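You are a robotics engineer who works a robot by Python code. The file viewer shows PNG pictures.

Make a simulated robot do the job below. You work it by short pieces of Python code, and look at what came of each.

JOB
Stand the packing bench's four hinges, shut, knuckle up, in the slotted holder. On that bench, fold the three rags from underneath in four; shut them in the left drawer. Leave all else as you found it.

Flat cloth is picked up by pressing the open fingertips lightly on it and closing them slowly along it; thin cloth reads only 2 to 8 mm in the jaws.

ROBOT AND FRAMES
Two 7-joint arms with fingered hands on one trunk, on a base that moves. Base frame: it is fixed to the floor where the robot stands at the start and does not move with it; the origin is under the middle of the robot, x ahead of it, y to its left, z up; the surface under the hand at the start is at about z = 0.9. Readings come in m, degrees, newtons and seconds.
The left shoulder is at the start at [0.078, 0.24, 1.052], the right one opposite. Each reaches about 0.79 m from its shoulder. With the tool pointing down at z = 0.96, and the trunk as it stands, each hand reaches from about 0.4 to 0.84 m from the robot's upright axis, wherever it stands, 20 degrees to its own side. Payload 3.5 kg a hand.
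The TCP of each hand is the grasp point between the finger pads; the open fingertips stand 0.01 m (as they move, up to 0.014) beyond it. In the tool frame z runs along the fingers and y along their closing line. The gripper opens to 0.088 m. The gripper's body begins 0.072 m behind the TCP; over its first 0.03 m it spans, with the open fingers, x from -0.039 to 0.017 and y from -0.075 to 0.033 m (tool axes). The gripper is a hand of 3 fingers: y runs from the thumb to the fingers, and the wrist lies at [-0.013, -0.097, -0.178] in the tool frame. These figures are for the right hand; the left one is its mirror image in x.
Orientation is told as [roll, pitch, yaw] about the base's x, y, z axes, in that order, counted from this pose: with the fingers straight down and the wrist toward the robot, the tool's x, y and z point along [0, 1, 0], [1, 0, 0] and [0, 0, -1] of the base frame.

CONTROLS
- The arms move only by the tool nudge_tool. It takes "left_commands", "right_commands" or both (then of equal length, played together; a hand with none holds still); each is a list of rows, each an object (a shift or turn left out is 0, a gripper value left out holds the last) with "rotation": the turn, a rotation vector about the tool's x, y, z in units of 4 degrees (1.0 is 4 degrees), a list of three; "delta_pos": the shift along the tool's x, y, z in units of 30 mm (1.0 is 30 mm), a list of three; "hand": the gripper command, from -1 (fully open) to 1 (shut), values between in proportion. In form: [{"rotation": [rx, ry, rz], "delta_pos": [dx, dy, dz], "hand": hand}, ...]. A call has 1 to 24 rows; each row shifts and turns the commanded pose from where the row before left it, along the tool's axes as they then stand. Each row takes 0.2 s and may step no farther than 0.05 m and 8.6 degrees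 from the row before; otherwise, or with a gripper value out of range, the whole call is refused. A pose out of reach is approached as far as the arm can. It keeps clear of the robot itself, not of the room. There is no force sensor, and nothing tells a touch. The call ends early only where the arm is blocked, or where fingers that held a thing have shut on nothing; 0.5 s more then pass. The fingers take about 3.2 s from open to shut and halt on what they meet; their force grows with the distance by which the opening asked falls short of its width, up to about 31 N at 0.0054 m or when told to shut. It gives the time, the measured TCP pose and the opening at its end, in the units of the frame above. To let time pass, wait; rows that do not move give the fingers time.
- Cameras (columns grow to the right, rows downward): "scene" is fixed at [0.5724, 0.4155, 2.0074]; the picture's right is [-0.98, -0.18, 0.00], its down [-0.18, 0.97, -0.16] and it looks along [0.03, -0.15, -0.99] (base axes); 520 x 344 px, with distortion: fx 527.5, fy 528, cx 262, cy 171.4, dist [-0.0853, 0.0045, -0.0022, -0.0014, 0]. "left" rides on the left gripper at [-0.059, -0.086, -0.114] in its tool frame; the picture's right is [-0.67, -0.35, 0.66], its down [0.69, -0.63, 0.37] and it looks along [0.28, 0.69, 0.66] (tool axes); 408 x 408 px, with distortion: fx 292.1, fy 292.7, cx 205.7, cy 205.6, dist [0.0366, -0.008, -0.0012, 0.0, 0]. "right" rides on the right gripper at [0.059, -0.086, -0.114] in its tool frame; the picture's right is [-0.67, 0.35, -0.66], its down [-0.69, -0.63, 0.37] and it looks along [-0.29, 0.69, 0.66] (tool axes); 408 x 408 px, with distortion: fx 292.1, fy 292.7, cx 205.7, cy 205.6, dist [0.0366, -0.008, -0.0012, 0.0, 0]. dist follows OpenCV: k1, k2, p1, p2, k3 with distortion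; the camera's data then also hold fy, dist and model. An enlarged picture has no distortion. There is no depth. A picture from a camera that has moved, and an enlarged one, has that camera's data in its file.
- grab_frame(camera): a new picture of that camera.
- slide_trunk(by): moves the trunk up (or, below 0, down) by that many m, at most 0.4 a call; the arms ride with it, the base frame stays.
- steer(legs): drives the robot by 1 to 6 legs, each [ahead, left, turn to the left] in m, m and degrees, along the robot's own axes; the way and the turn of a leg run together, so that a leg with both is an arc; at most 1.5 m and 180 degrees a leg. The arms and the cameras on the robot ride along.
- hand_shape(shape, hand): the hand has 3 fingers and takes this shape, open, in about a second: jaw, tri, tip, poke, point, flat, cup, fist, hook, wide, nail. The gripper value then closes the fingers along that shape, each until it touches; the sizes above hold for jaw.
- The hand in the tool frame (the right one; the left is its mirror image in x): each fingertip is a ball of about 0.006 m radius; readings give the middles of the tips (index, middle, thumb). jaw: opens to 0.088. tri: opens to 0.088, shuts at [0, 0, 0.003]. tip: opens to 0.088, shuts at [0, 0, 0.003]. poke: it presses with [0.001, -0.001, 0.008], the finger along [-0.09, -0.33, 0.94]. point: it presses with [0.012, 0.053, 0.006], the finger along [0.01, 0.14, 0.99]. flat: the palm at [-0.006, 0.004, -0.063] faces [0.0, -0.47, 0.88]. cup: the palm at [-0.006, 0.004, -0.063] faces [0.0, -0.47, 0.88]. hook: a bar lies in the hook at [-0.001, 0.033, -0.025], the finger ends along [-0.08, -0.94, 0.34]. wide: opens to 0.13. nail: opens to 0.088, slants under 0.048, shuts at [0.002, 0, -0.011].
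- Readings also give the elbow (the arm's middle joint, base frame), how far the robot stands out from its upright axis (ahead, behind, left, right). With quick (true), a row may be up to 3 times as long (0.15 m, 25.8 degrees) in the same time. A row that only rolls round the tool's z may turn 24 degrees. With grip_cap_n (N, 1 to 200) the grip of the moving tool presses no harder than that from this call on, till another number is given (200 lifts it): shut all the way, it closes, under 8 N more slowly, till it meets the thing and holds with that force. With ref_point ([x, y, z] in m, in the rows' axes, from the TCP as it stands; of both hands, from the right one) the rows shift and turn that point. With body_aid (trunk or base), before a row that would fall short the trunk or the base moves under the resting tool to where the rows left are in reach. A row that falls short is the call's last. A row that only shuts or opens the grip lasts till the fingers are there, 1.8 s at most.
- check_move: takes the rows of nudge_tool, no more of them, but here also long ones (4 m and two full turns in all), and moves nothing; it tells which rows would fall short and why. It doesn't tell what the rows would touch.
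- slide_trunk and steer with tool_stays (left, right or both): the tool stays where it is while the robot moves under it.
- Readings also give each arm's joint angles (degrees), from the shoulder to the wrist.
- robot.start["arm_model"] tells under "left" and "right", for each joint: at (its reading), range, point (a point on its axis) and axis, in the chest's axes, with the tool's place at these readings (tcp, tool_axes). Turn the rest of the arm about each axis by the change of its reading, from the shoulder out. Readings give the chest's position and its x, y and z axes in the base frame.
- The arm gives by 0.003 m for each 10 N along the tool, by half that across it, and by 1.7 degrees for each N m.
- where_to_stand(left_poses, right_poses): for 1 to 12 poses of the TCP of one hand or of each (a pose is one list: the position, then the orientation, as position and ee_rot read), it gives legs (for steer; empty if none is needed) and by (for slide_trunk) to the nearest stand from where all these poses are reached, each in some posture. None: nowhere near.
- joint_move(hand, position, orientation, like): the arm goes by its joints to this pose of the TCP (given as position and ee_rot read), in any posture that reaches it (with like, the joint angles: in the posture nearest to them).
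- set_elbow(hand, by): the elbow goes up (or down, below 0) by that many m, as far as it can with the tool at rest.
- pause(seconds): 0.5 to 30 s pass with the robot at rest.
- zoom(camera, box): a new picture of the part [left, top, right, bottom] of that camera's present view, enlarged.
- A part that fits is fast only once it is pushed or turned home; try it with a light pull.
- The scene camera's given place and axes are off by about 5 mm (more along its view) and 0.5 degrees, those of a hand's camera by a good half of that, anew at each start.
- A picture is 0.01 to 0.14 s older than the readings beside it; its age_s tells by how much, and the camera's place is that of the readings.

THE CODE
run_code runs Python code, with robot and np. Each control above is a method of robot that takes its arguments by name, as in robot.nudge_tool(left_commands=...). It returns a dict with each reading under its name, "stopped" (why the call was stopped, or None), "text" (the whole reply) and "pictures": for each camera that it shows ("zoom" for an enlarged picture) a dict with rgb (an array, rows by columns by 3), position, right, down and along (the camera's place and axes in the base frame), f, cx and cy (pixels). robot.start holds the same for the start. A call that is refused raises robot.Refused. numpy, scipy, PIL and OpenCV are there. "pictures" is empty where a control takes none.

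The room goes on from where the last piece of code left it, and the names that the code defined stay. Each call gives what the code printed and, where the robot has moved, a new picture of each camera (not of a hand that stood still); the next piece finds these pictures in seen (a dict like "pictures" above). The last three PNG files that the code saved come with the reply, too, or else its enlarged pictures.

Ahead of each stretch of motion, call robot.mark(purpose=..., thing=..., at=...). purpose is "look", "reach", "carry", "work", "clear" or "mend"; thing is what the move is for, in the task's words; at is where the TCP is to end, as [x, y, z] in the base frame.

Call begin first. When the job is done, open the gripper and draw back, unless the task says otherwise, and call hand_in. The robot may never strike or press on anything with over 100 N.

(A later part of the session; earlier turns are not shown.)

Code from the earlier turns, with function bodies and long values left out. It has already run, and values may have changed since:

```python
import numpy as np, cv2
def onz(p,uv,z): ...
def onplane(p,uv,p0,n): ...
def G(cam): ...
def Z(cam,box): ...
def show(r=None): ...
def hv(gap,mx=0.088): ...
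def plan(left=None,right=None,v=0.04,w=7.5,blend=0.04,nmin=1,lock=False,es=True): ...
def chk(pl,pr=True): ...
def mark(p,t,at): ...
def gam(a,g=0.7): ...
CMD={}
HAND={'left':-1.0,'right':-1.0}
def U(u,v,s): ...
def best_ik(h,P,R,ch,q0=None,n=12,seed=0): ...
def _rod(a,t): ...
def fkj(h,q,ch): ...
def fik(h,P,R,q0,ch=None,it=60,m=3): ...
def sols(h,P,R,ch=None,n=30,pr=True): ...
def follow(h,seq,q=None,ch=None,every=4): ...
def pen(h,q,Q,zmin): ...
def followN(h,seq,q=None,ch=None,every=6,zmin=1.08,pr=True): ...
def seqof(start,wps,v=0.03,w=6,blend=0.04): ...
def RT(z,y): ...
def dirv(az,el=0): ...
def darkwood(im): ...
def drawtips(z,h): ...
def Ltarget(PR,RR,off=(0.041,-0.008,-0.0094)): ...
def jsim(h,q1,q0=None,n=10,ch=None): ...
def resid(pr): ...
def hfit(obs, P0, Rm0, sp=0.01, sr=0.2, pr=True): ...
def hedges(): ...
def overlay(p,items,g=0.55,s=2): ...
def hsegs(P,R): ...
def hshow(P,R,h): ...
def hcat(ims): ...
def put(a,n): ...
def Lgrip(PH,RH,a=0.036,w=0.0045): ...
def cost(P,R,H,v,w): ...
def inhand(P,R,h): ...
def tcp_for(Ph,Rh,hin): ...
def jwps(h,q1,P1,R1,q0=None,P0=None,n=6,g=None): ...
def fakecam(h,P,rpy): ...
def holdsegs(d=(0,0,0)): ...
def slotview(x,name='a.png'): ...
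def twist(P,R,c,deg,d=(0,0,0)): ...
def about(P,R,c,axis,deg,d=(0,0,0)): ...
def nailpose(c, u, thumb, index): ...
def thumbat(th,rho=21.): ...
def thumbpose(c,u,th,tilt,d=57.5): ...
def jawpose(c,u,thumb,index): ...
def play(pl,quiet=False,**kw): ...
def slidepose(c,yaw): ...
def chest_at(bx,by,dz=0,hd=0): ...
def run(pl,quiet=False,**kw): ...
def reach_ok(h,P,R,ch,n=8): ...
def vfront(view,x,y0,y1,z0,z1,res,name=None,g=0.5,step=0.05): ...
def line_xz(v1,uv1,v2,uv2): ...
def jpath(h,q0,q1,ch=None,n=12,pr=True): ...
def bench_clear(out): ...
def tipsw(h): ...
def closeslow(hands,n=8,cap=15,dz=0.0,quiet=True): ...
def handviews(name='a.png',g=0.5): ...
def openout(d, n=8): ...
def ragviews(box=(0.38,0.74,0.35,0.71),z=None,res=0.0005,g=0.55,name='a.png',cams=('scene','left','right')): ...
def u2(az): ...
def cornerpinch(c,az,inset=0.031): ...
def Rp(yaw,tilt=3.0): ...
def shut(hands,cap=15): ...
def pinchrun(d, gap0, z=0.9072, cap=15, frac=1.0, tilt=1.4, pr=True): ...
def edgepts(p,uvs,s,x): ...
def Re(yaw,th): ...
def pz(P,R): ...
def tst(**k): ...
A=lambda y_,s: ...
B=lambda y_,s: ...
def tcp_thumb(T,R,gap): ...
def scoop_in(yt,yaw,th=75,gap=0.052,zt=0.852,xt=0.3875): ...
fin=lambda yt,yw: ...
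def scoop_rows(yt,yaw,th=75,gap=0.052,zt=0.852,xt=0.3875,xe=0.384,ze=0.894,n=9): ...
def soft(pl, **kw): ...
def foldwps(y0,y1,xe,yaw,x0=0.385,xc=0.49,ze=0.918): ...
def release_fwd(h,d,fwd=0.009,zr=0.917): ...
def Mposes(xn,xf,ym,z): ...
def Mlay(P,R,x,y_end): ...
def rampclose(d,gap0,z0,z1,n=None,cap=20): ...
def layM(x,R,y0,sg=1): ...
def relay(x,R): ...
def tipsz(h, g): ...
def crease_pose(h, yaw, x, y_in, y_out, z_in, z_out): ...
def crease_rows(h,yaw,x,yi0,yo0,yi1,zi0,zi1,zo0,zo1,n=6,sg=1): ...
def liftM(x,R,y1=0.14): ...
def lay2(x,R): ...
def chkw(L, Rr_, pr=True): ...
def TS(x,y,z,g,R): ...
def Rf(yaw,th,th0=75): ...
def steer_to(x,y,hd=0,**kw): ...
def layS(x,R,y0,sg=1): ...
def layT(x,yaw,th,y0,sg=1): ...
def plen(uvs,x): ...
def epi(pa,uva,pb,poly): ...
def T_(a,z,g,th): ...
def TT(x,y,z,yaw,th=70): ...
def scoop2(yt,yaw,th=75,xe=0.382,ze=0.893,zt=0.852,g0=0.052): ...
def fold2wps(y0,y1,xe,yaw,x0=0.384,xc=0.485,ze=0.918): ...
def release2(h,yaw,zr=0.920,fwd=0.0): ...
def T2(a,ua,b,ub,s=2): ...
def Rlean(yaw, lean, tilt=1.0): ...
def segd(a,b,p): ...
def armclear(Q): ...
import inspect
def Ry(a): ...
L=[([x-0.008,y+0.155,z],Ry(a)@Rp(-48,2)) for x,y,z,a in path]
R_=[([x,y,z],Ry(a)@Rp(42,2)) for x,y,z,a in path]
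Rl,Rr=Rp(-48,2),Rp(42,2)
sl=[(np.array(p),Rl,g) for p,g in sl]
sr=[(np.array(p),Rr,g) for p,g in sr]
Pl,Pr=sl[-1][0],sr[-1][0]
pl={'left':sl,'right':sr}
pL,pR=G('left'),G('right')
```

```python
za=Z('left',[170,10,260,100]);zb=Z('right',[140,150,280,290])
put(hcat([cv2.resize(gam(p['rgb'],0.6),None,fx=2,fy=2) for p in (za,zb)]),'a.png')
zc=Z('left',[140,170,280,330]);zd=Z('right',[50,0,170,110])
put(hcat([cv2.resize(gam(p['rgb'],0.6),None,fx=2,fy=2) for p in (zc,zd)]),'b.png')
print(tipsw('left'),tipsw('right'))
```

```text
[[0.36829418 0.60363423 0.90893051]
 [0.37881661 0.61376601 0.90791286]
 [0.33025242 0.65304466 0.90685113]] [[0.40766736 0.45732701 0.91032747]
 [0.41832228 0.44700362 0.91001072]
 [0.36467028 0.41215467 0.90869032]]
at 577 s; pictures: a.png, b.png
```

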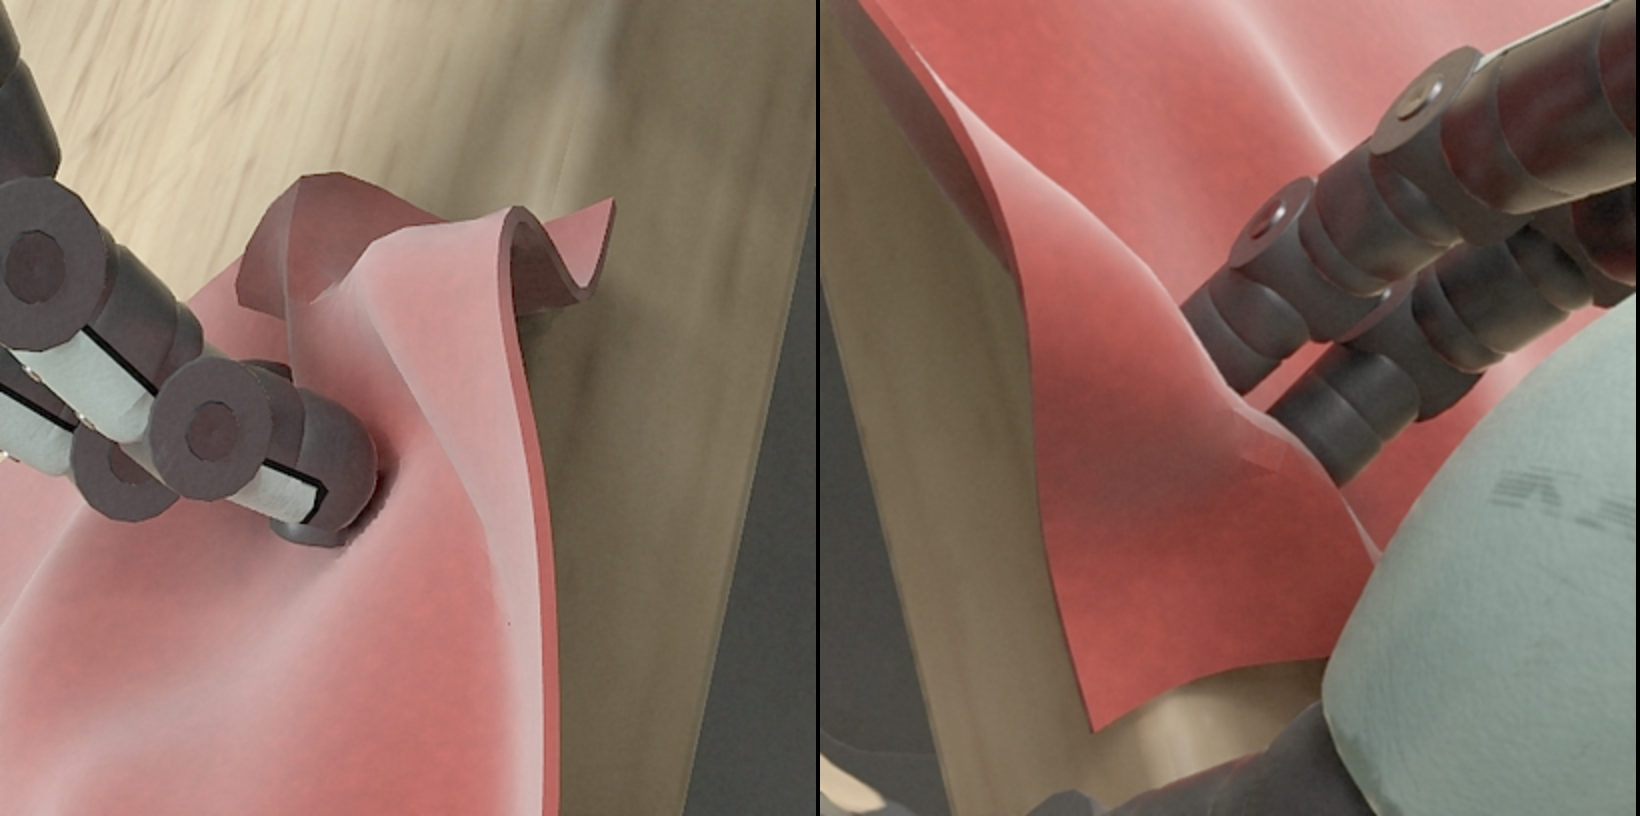

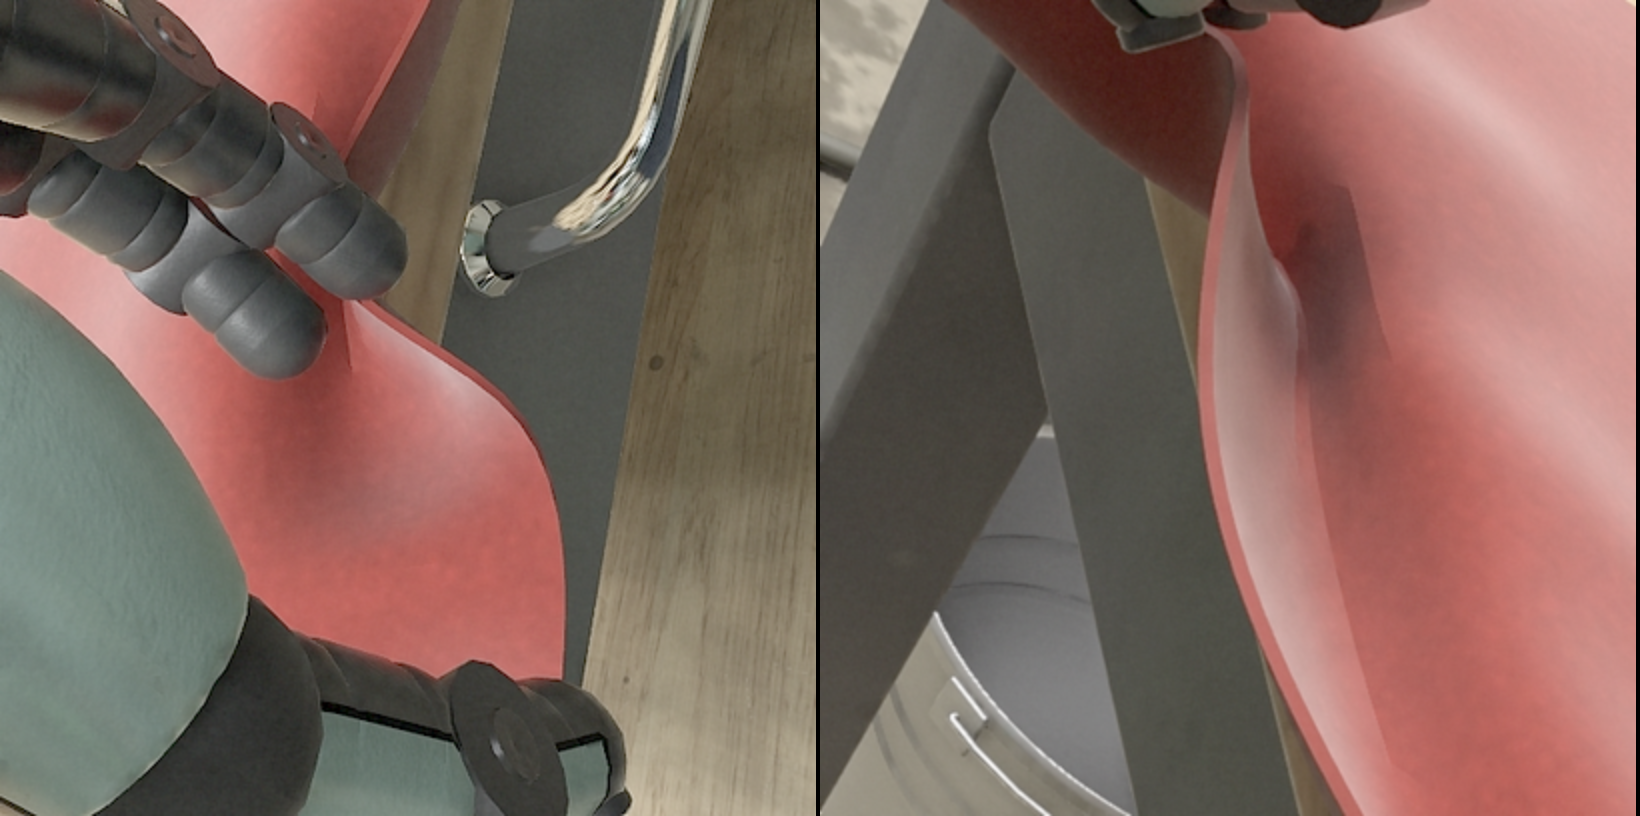

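```python
g=hv(0.06)
pl=tst(left=[([0.347,0.634,0.94],Rp(-48,2),g),([0.44,0.60,0.955],Rp(-48,1),g),([0.54,0.552,0.935],Rp(-48,1),g),([0.545,0.55,0.916],Rp(-48,1),g)],v=0.035,w=6,blend=0.02)
Rl=Rp(-48,1)
pl['left']+=[(np.array([0.545,0.55,0.911]),Rl,g),(np.array([0.545,0.55,0.9082]),Rl,g)]
mark('reach','red rag',[0.545,0.55,0.9082])
r=soft(pl);show()
o=ragviews(box=(0.33,0.68,0.36,0.71),res=0.0006)
```

```text
10 every row is in reach
left gap 0.0607 tips [[-5.1, 35.7, 2.7], [9.4, 36.5, 2.7], [0.9, -37.5, 2.7]] [0.5448 0.5491 0.9104] off [-0.2 -0.9  2.2] q [56.5, 22.9, -52.4, 82.7, 66.5, -69.4, 31.4]
t 579.5 stopped: None base [0.0183, 0.5711, 0.3] trunk [-0.301, 0.153]
  left [0.5448, 0.5491, 0.9104] [0.1, -1.0, -48.0] gap 0.0607 jaw q [56.5, 22.9, -52.4, 82.7, 66.5, -69.4, 31.4] elb [0.316, 0.864, 1.072] | off mm [-0.2 -0.9  2.2] deg 0.1
  right [0.3876, 0.4335, 0.9114] [-0.1, -1.9, 42.0] gap 0.049 jaw q [23.3, 53.0, -39.3, 131.2, 60.7, -76.4, 44.6] elb [0.169, 0.114, 1.05] | off mm [-1.3 -1.1 -0.1] deg 0.1
at 580 s; pictures: scene, left, a.png
```

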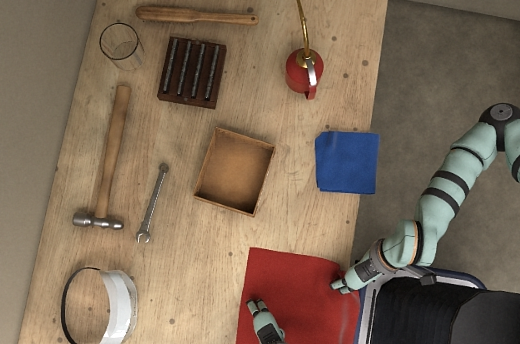

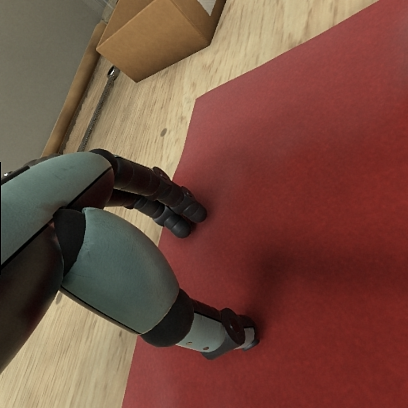

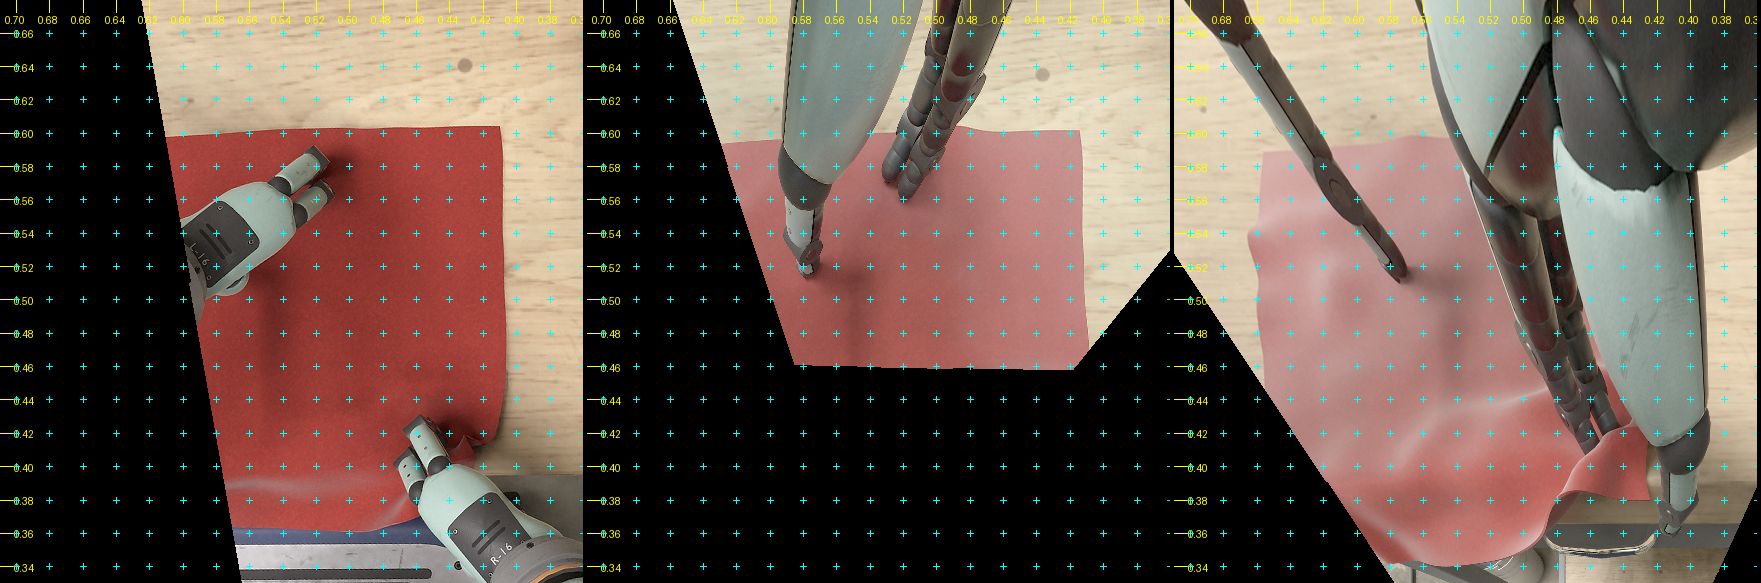

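```python
Pr,Rr=CMD['right'];Pr=Pr.copy()
sl=[];sr=[]
n=8
for i in range(n):
    t=np.clip(i/(n-3),0,1)
    sl.append((np.array([0.545+0.018*t,0.55+0.001*t,0.909]),Rp(-48-2*t,1),hv(0.06)))
    s=i/(n-1)
    sr.append((Pr+np.array([-0.036,-0.034,0])*s+[0,0,0.003],Rr,hv(0.05)))
pl={'left':sl,'right':sr};print(chk(pl,False)['text'].split('\n')[0])
mark('work','red rag',[0.563,0.551,0.909])
r=soft(pl);show()
o=ragviews(box=(0.33,0.68,0.36,0.71),res=0.0006)
```

```text
every row is in reach
left gap 0.0596 tips [[-5.1, 35.7, 2.7], [9.4, 36.5, 2.7], [0.6, -37.0, 2.1]] [0.5624 0.5506 0.9102] off [-0.6 -0.4  1.2] q [58.4, 21.8, -51.9, 76.9, 70.0, -67.4, 24.7]
right gap 0.049 tips [[4.6, 30.0, 2.4], [-10.2, 31.0, 2.8], [-0.2, -32.2, 2.1]] [0.3526 0.4001 0.914 ] off [-0.3 -0.5 -0.5] q [14.9, 61.4, -35.1, 138.0, 59.9, -70.8, 42.8]
t 582.3 stopped: None base [0.0183, 0.5711, 0.3] trunk [-0.301, 0.153]
  left [0.5624, 0.5506, 0.9102] [0.1, -0.8, -49.7] gap 0.0596 jaw q [58.4, 21.8, -51.9, 76.9, 70.0, -67.4, 24.7] elb [0.322, 0.856, 1.08] | off mm [-0.6 -0.4  1.2] deg 0.4
  right [0.3526, 0.4001, 0.914] [0.0, -2.0, 41.9] gap 0.049 jaw q [14.9, 61.4, -35.1, 138.0, 59.9, -70.8, 42.8] elb [0.128, 0.081, 1.074] | off mm [-0.3 -0.5 -0.5] deg 0.1
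at 582 s; pictures: scene, right, left, a.png
```

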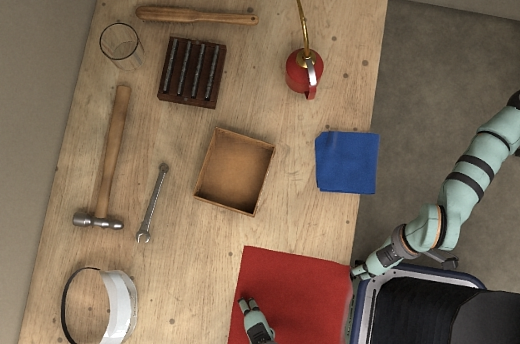

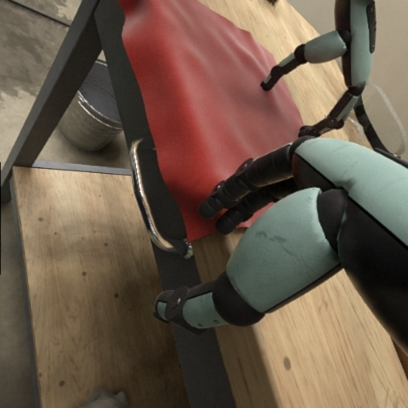

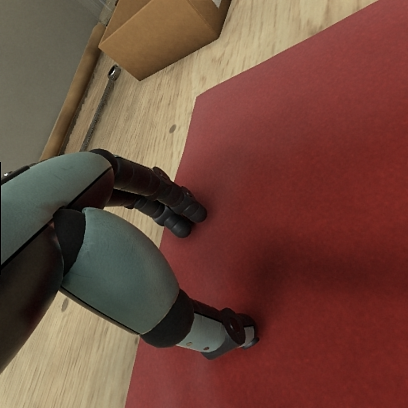

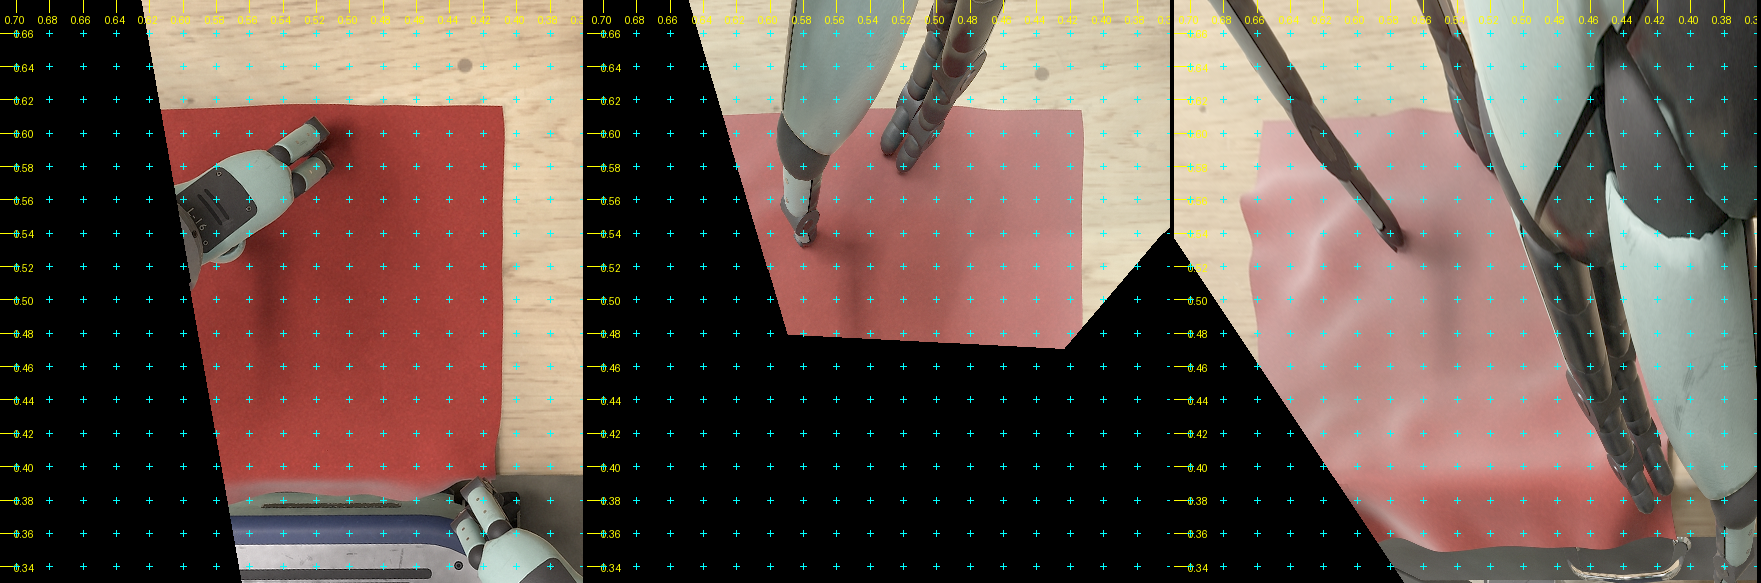

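```python
ytl,ytr=0.644,0.423
def prescoop(yt,yaw,d=0.055,g0=0.052,z=0.856):
    R=Re(yaw,75);u=u2(yaw);return TS(0.392-d*u[0],yt-d*u[1],z,g0,R)
aL,aR=prescoop(ytl,-15),prescoop(ytr,15);print(aL[0],aR[0])
L=[([0.556,0.556,0.935],Rp(-48,3),hv(0.058)),([0.43,0.63,0.965],Re(-30,35),hv(0.052)),([0.345,0.655,0.93],Re(-18,65),hv(0.052)),aL]
R_=[([0.335,0.395,0.92],Re(36,12),hv(0.052)),([0.32,0.40,0.905],Re(22,55),hv(0.052)),aR]
pl=tst(left=L,right=R_,v=0.04,w=7.5,blend=0.03)
s={'left':pl['left']+scoop2(ytl,-15),'right':pl['right']+scoop2(ytr,15)}
print(len(s['left']))
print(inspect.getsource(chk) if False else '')
sub={h:v[::2] for h,v in s.items()}
print(chk(sub,False)['text'])
```

```text
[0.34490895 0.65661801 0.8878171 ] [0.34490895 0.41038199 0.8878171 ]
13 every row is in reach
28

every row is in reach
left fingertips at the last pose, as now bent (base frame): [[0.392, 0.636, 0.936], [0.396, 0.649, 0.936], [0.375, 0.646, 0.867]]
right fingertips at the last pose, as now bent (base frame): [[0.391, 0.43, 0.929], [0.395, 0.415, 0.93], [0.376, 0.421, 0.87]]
at 582 s; pictures: scene
```

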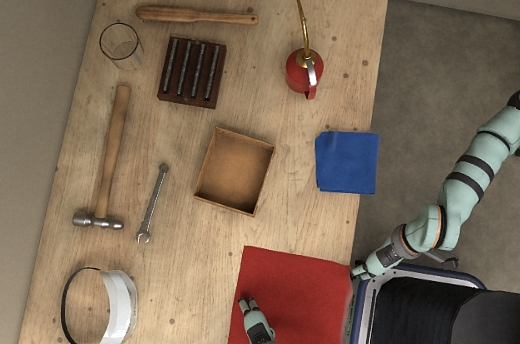

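```python
mark('reach','red rag',list(aL[0]))
r=run(pl)
pL,pR=G('left'),G('right')
put(hcat([cv2.resize(gam(p['rgb'],0.6),None,fx=2,fy=2) for p in (pL,pR)]),'b.png')
```

```text
t 586.4 stopped: None base [0.0183, 0.5711, 0.3] trunk [-0.301, 0.153]
  left [0.3453, 0.6567, 0.8878] [0.3, -75.1, -15.1] gap 0.0529 jaw q [-7.4, 28.2, -55.2, 102.8, -108.8, -64.9, 148.8] elb [0.004, 0.935, 0.951] | off mm [ 0.4  0.1 -0. ] deg 0.2
  right [0.3455, 0.4097, 0.8874] [0.8, -75.0, 14.2] gap 0.0508 jaw q [-29.8, 7.3, -14.9, 104.6, -21.3, 48.2, -2.7] elb [-0.1, 0.31, 0.96] | off mm [ 0.6 -0.7 -0.4] deg 0.2
at 586 s; pictures: scene, right, left, b.png
```

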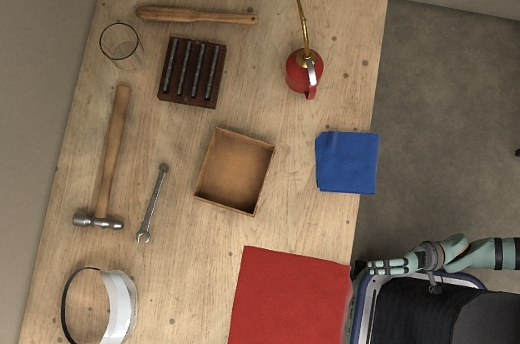

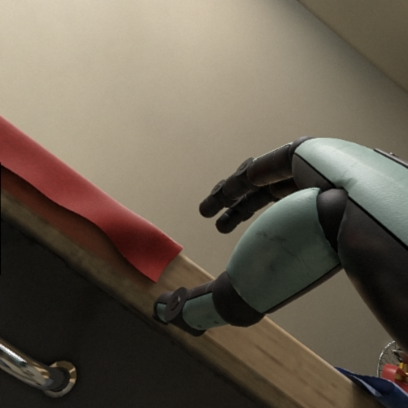

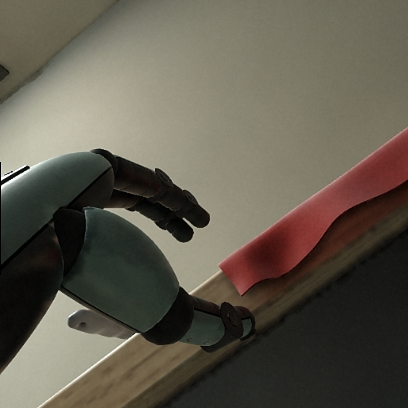

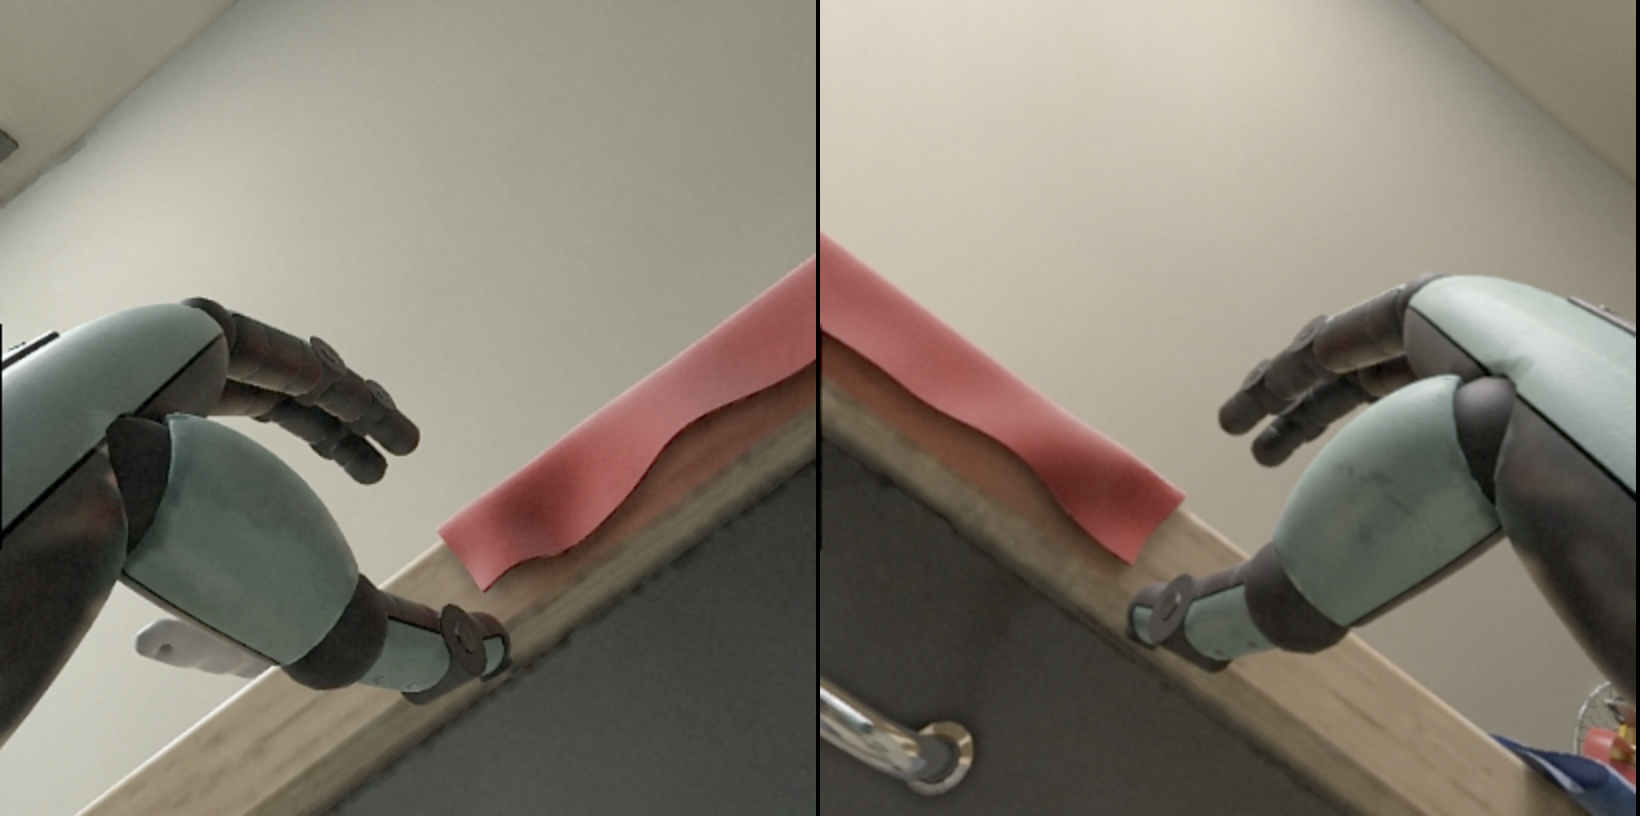

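```python
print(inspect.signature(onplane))
def onx(p,uv,x):
    a=onz(p,uv,0.0);b=onz(p,uv,1.0);t=(x-a[0])/(b[0]-a[0]);return a+t*(b-a)
print('L bend',onx(pL,(440/2,530/2),0.393),'tip',onx(pL,(485/2,590/2),0.378),onx(pL,(485/2,590/2),0.386))
print('R bend',onx(pR,((1186-820)/2,497/2),0.393),'tip',onx(pR,((1132-820)/2,565/2),0.378),onx(pR,((1132-820)/2,565/2),0.386))
am=robot.start['arm_model']['left'];print([j['range'] for j in am['joints']] if 'joints' in am else am.keys())
```

```text
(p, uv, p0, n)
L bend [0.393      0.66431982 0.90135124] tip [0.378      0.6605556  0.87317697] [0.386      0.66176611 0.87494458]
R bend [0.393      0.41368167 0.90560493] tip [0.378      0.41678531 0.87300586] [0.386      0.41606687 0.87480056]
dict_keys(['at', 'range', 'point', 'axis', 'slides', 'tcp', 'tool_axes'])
at 586 s; pictures: none, as the robot has not moved
```

```python
print(am['range'])
ytl,ytr=0.648,0.429
sc={'left':scoop2(ytl,-15),'right':scoop2(ytr,15)}
def after(sc,**k):
    sv={h:[CMD[h][0].copy(),CMD[h][1].copy()] for h in CMD};sh=dict(HAND)
    for h in sc: CMD[h]=[sc[h][-1][0].copy(),sc[h][-1][1].copy()];HAND[h]=sc[h][-1][2]
    try: p=plan(**k)
    finally:
        for h in sv: CMD[h]=sv[h];HAND[h]=sh[h]
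    return p
fp=after(sc,left=foldwps(ytl,ytl-0.005,0.580,-15),right=foldwps(ytr,ytr-0.005,0.586,15),v=0.018,w=6,lock=True)
print(len(fp['left']))
tot={h:[sc[h][3],sc[h][-1]]+fp[h] for h in sc}
print(chk(tot,False)['text'])
for h in sc:
    try: followN(h,[(s[0],s[1]) for s in tot[h]],every=3)
    except Exception as e: print('err',e)
```

```text
[[-66.0, 170.0], [-23.0, 147.0], [-147.0, 147.0], [2.0, 144.0], [-164.0, 164.0], [-164.0, 164.0], [-172.0, 172.0]]
18
every row is in reach
left fingertips at the last pose, as now bent (base frame): [[0.603, 0.631, 0.913], [0.608, 0.644, 0.913], [0.544, 0.652, 0.927]]
right fingertips at the last pose, as now bent (base frame): [[0.609, 0.436, 0.913], [0.614, 0.421, 0.912], [0.551, 0.415, 0.927]]
    2 [  3.  32. -59. 107. -91. -64. 137.] err 0.0 elb [0.06 0.95 0.96] wr [0.2  0.71 0.87]
    5 [ 11.  37. -58. 124. -49. -61. 103.] err 0.0 elb [0.1  0.97 0.97] wr [0.22 0.71 0.97]
    8 [ 29.  41. -57. 130.  -2. -79.  92.] err 0.0 elb [0.19 0.98 1.01] wr [0.27 0.71 1.05]
    11 [ 49.  45. -58. 125.  35. -89.  95.] err 0.0 elb [0.27 0.97 1.09] wr [0.34 0.7  1.12]
    14 [ 62.  43. -61. 107.  61. -85.  86.] err 0.0 elb [0.31 0.95 1.14] wr [0.43 0.68 1.14]
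    17 [ 75.  38. -75.  86.  77. -74.  75.] err 0.0 elb [0.34 0.91 1.18] wr [0.5  0.67 1.13]
    19 [ 72.  34. -71.  77.  80. -76.  68.] err 0.0 elb [0.34 0.89 1.16] wr [0.52 0.67 1.12]
    2 [-24.   9. -18. 109. -10.  33.  -6.] err 0.0 elb [-0.07  0.3   0.95] wr [0.2  0.37 0.87]
    5 [-20.  11. -18. 126.   1. -10.   8.] err 0.0 elb [-0.05  0.29  0.94] wr [0.22 0.36 0.97]
    8 [ -2.  19. -19. 133.  13. -55.  33.] err 0.0 elb [0.04 0.24 0.93] wr [0.27 0.37 1.05]
    11 [ 18.  27. -20. 128.  37. -88.  52.] err 0.0 elb [0.16 0.21 0.97] wr [0.34 0.37 1.12]
    14 [ 38.  35. -28. 110.  60. -98.  62.] err 0.0 elb [0.25 0.19 1.03] wr [0.43 0.39 1.14]
    17 [ 52.  38. -42.  89.  72. -92.  60.] err 0.0 elb [0.29 0.2  1.09] wr [0.51 0.39 1.13]
    19 [ 56.  37. -47.  81.  75. -88.  57.] err 0.0 elb [0.31 0.21 1.1 ] wr [0.53 0.4  1.12]
at 586 s; pictures: scene
```

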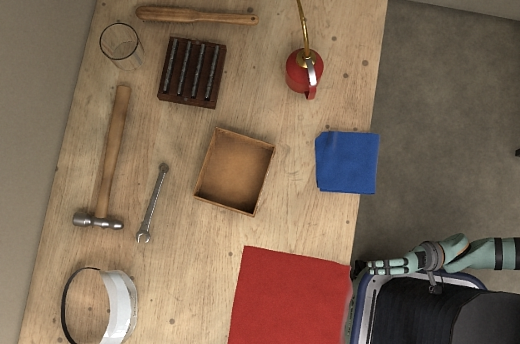

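```python
mark('reach','red rag',list(sc['left'][-1][0]))
r=soft(sc,grip_cap_n=15)
zl,zr=handviews()
```

```text
left gap 0.0 tips [[-5.9, 4.3, 3.3], [8.4, 3.2, 3.5], [0.1, -6.4, 3.7]] [0.3823 0.6478 0.9024] off [ 0.3 -0.2  0.8] q [-3.1, 26.3, -53.1, 102.7, -105.9, -60.0, 144.7]
right gap 0.0074 tips [[5.1, 8.2, 3.5], [-8.9, 8.7, 2.5], [1.4, -4.3, 0.1]] [0.3822 0.4283 0.9011] off [ 0.2 -0.7 -0.5] q [-23.9, 7.1, -17.3, 104.8, -14.9, 40.8, -5.5]
at 590 s; pictures: scene, right, left, a.png
```

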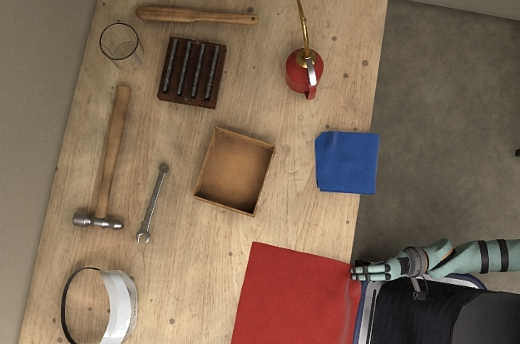

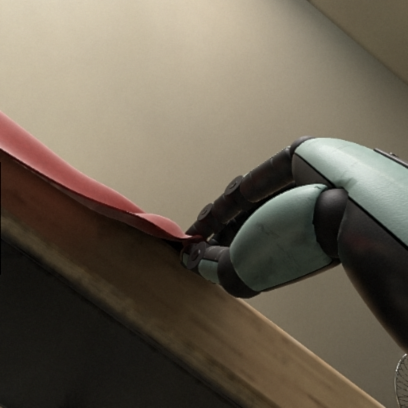

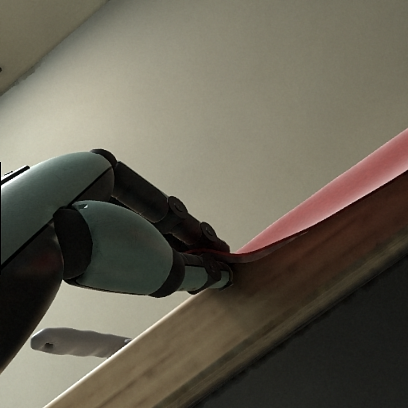

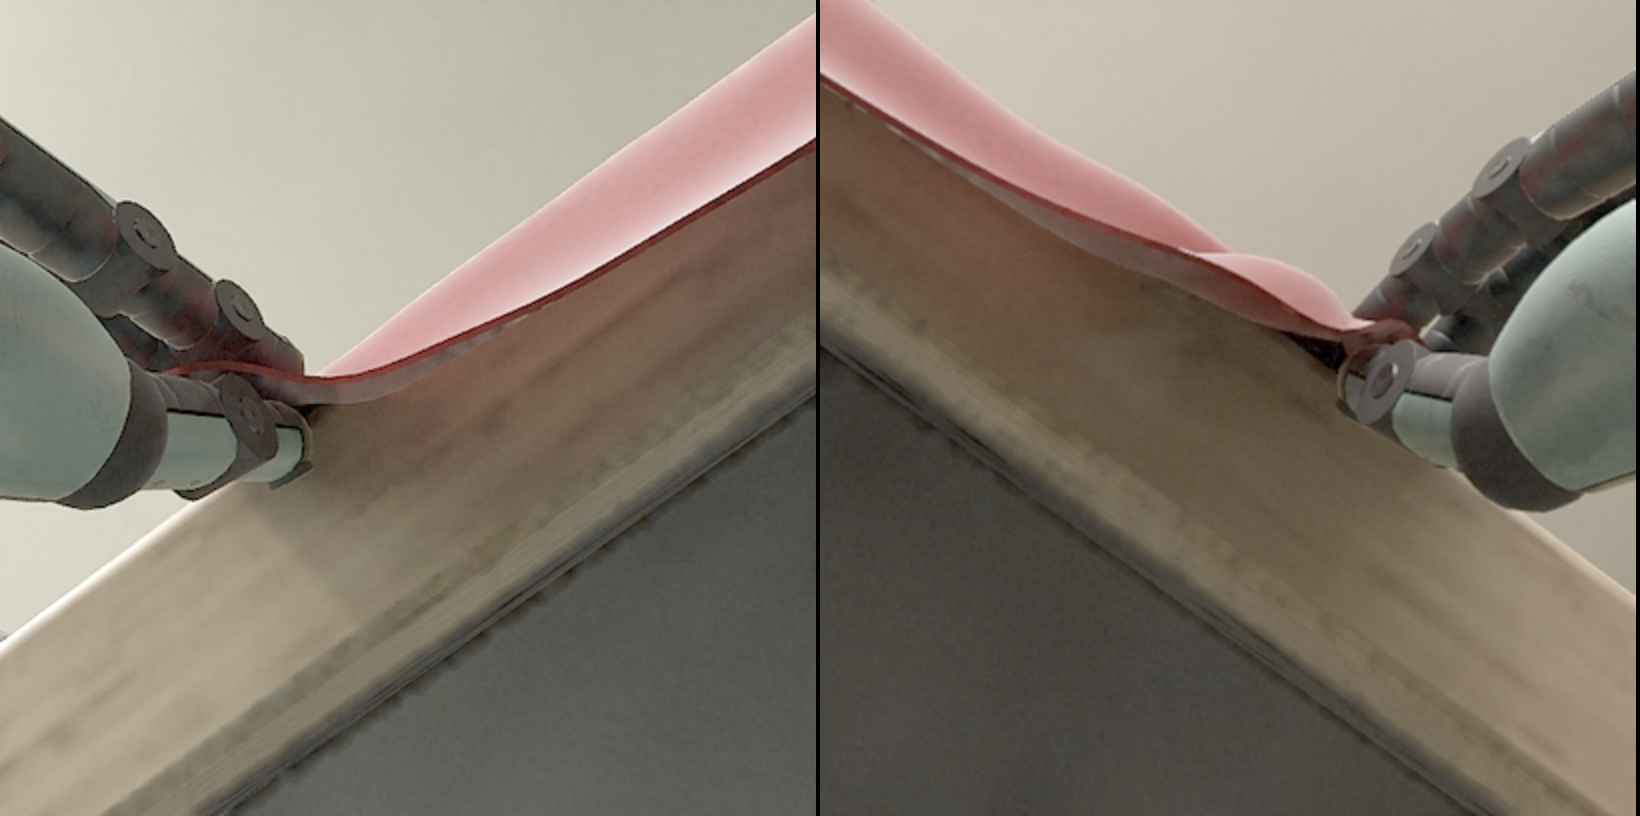

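```python
o=ragviews(box=(0.33,0.68,0.36,0.66),res=0.0004,cams=('scene',))
za=Z('right',[130,190,250,290]);zb=Z('left',[160,200,280,300])
put(hcat([cv2.resize(gam(p['rgb'],0.45),None,fx=2,fy=2) for p in (zb,za)]),'b.png')
```

```text
at 590 s; pictures: a.png, b.png
```

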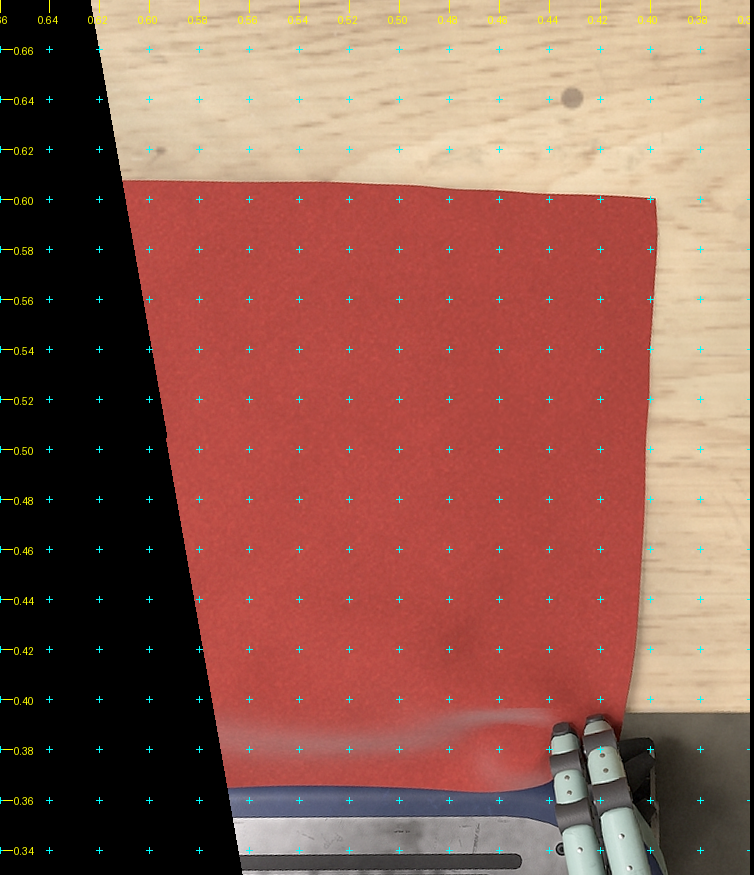

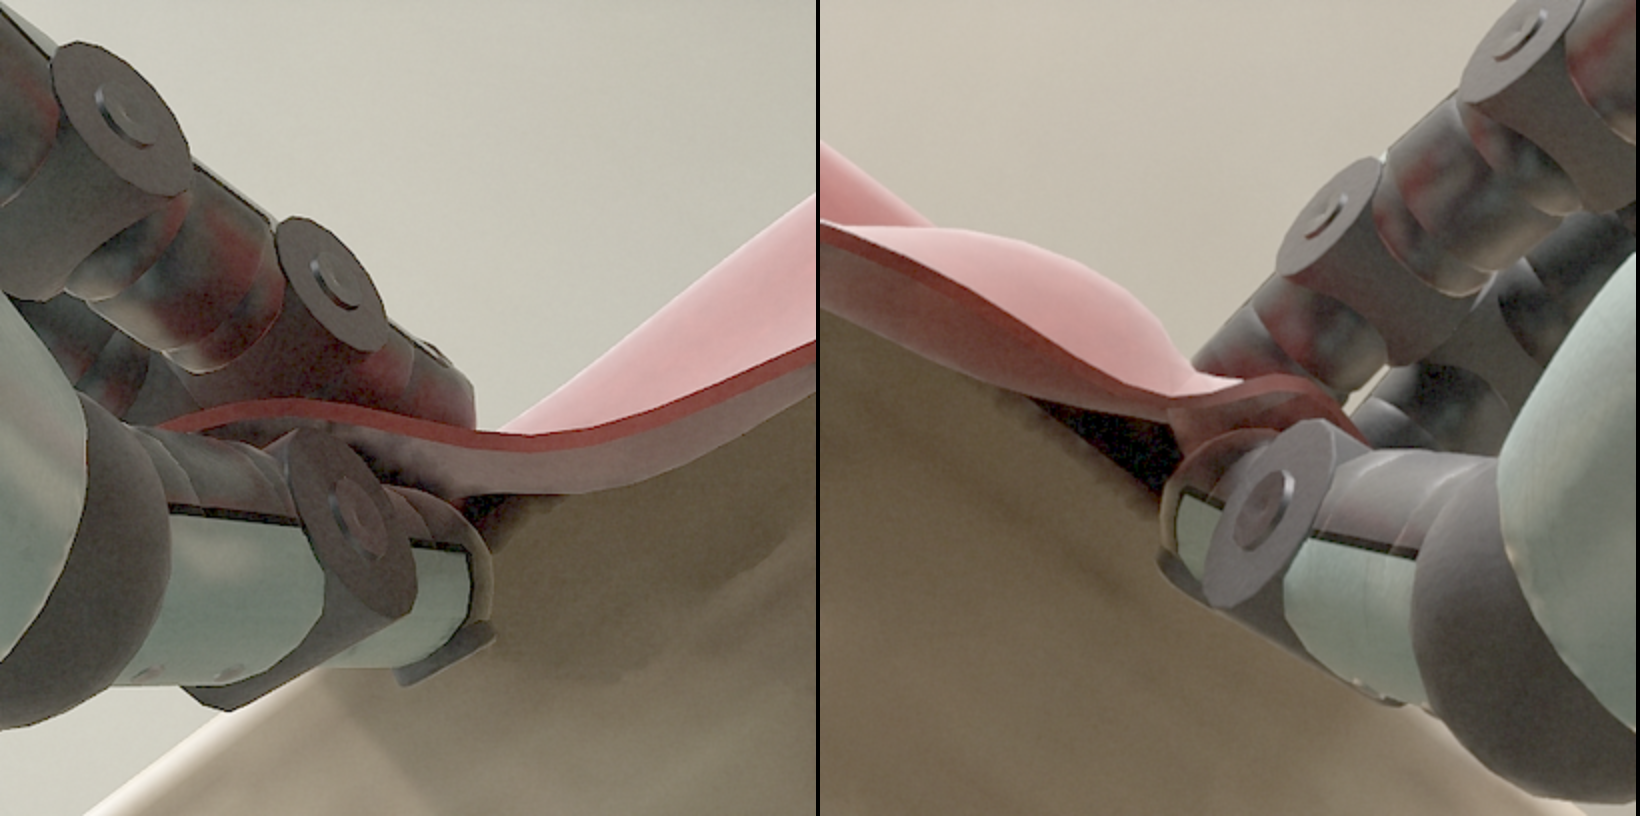

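```python
fp=tst(left=foldwps(ytl,0.633,0.578,-15,xc=0.485),right=foldwps(ytr,0.416,0.567,15,xc=0.478),v=0.018,w=6,lock=True)
mark('work','red rag',list(fp['left'][-1][0]))
r=soft(fp);show()
zl,zr=handviews('b.png')
o=ragviews(box=(0.44,0.68,0.36,0.70),res=0.0006)
```

```text
18 every row is in reach
left gap 0.0 tips [[-5.1, 3.3, 4.7], [8.6, 1.9, 4.5], [2.0, -3.6, 2.9]] [0.5739 0.6332 0.9222] off [-0.1  0.2  0.2] q [50.4, 12.8, -27.8, 78.1, 58.1, -106.0, 57.5]
right gap 0.0064 tips [[5.1, 8.2, 3.5], [-9.8, 8.5, 3.1], [2.4, -3.9, 0.9]] [0.5631 0.4153 0.9212] off [ 0.1 -0.7 -0.8] q [39.1, 12.8, -8.7, 88.4, 56.5, -115.2, 44.8]
t 594.8 stopped: None base [0.0183, 0.5711, 0.3] trunk [-0.301, 0.153]
  left [0.5739, 0.6332, 0.9222] [-0.1, 11.9, -15.1] gap 0.0 jaw q [50.4, 12.8, -27.8, 78.1, 58.1, -106.0, 57.5] elb [0.298, 0.829, 1.041] | off mm [-0.1  0.2  0.2] deg 0.2
  right [0.5631, 0.4153, 0.9212] [0.3, 11.8, 14.9] gap 0.0064 jaw q [39.1, 12.8, -8.7, 88.4, 56.5, -115.2, 44.8] elb [0.26, 0.298, 1.002] | off mm [ 0.1 -0.7 -0.8] deg 0.4
at 595 s; pictures: scene, right, left, b.png, a.png
```

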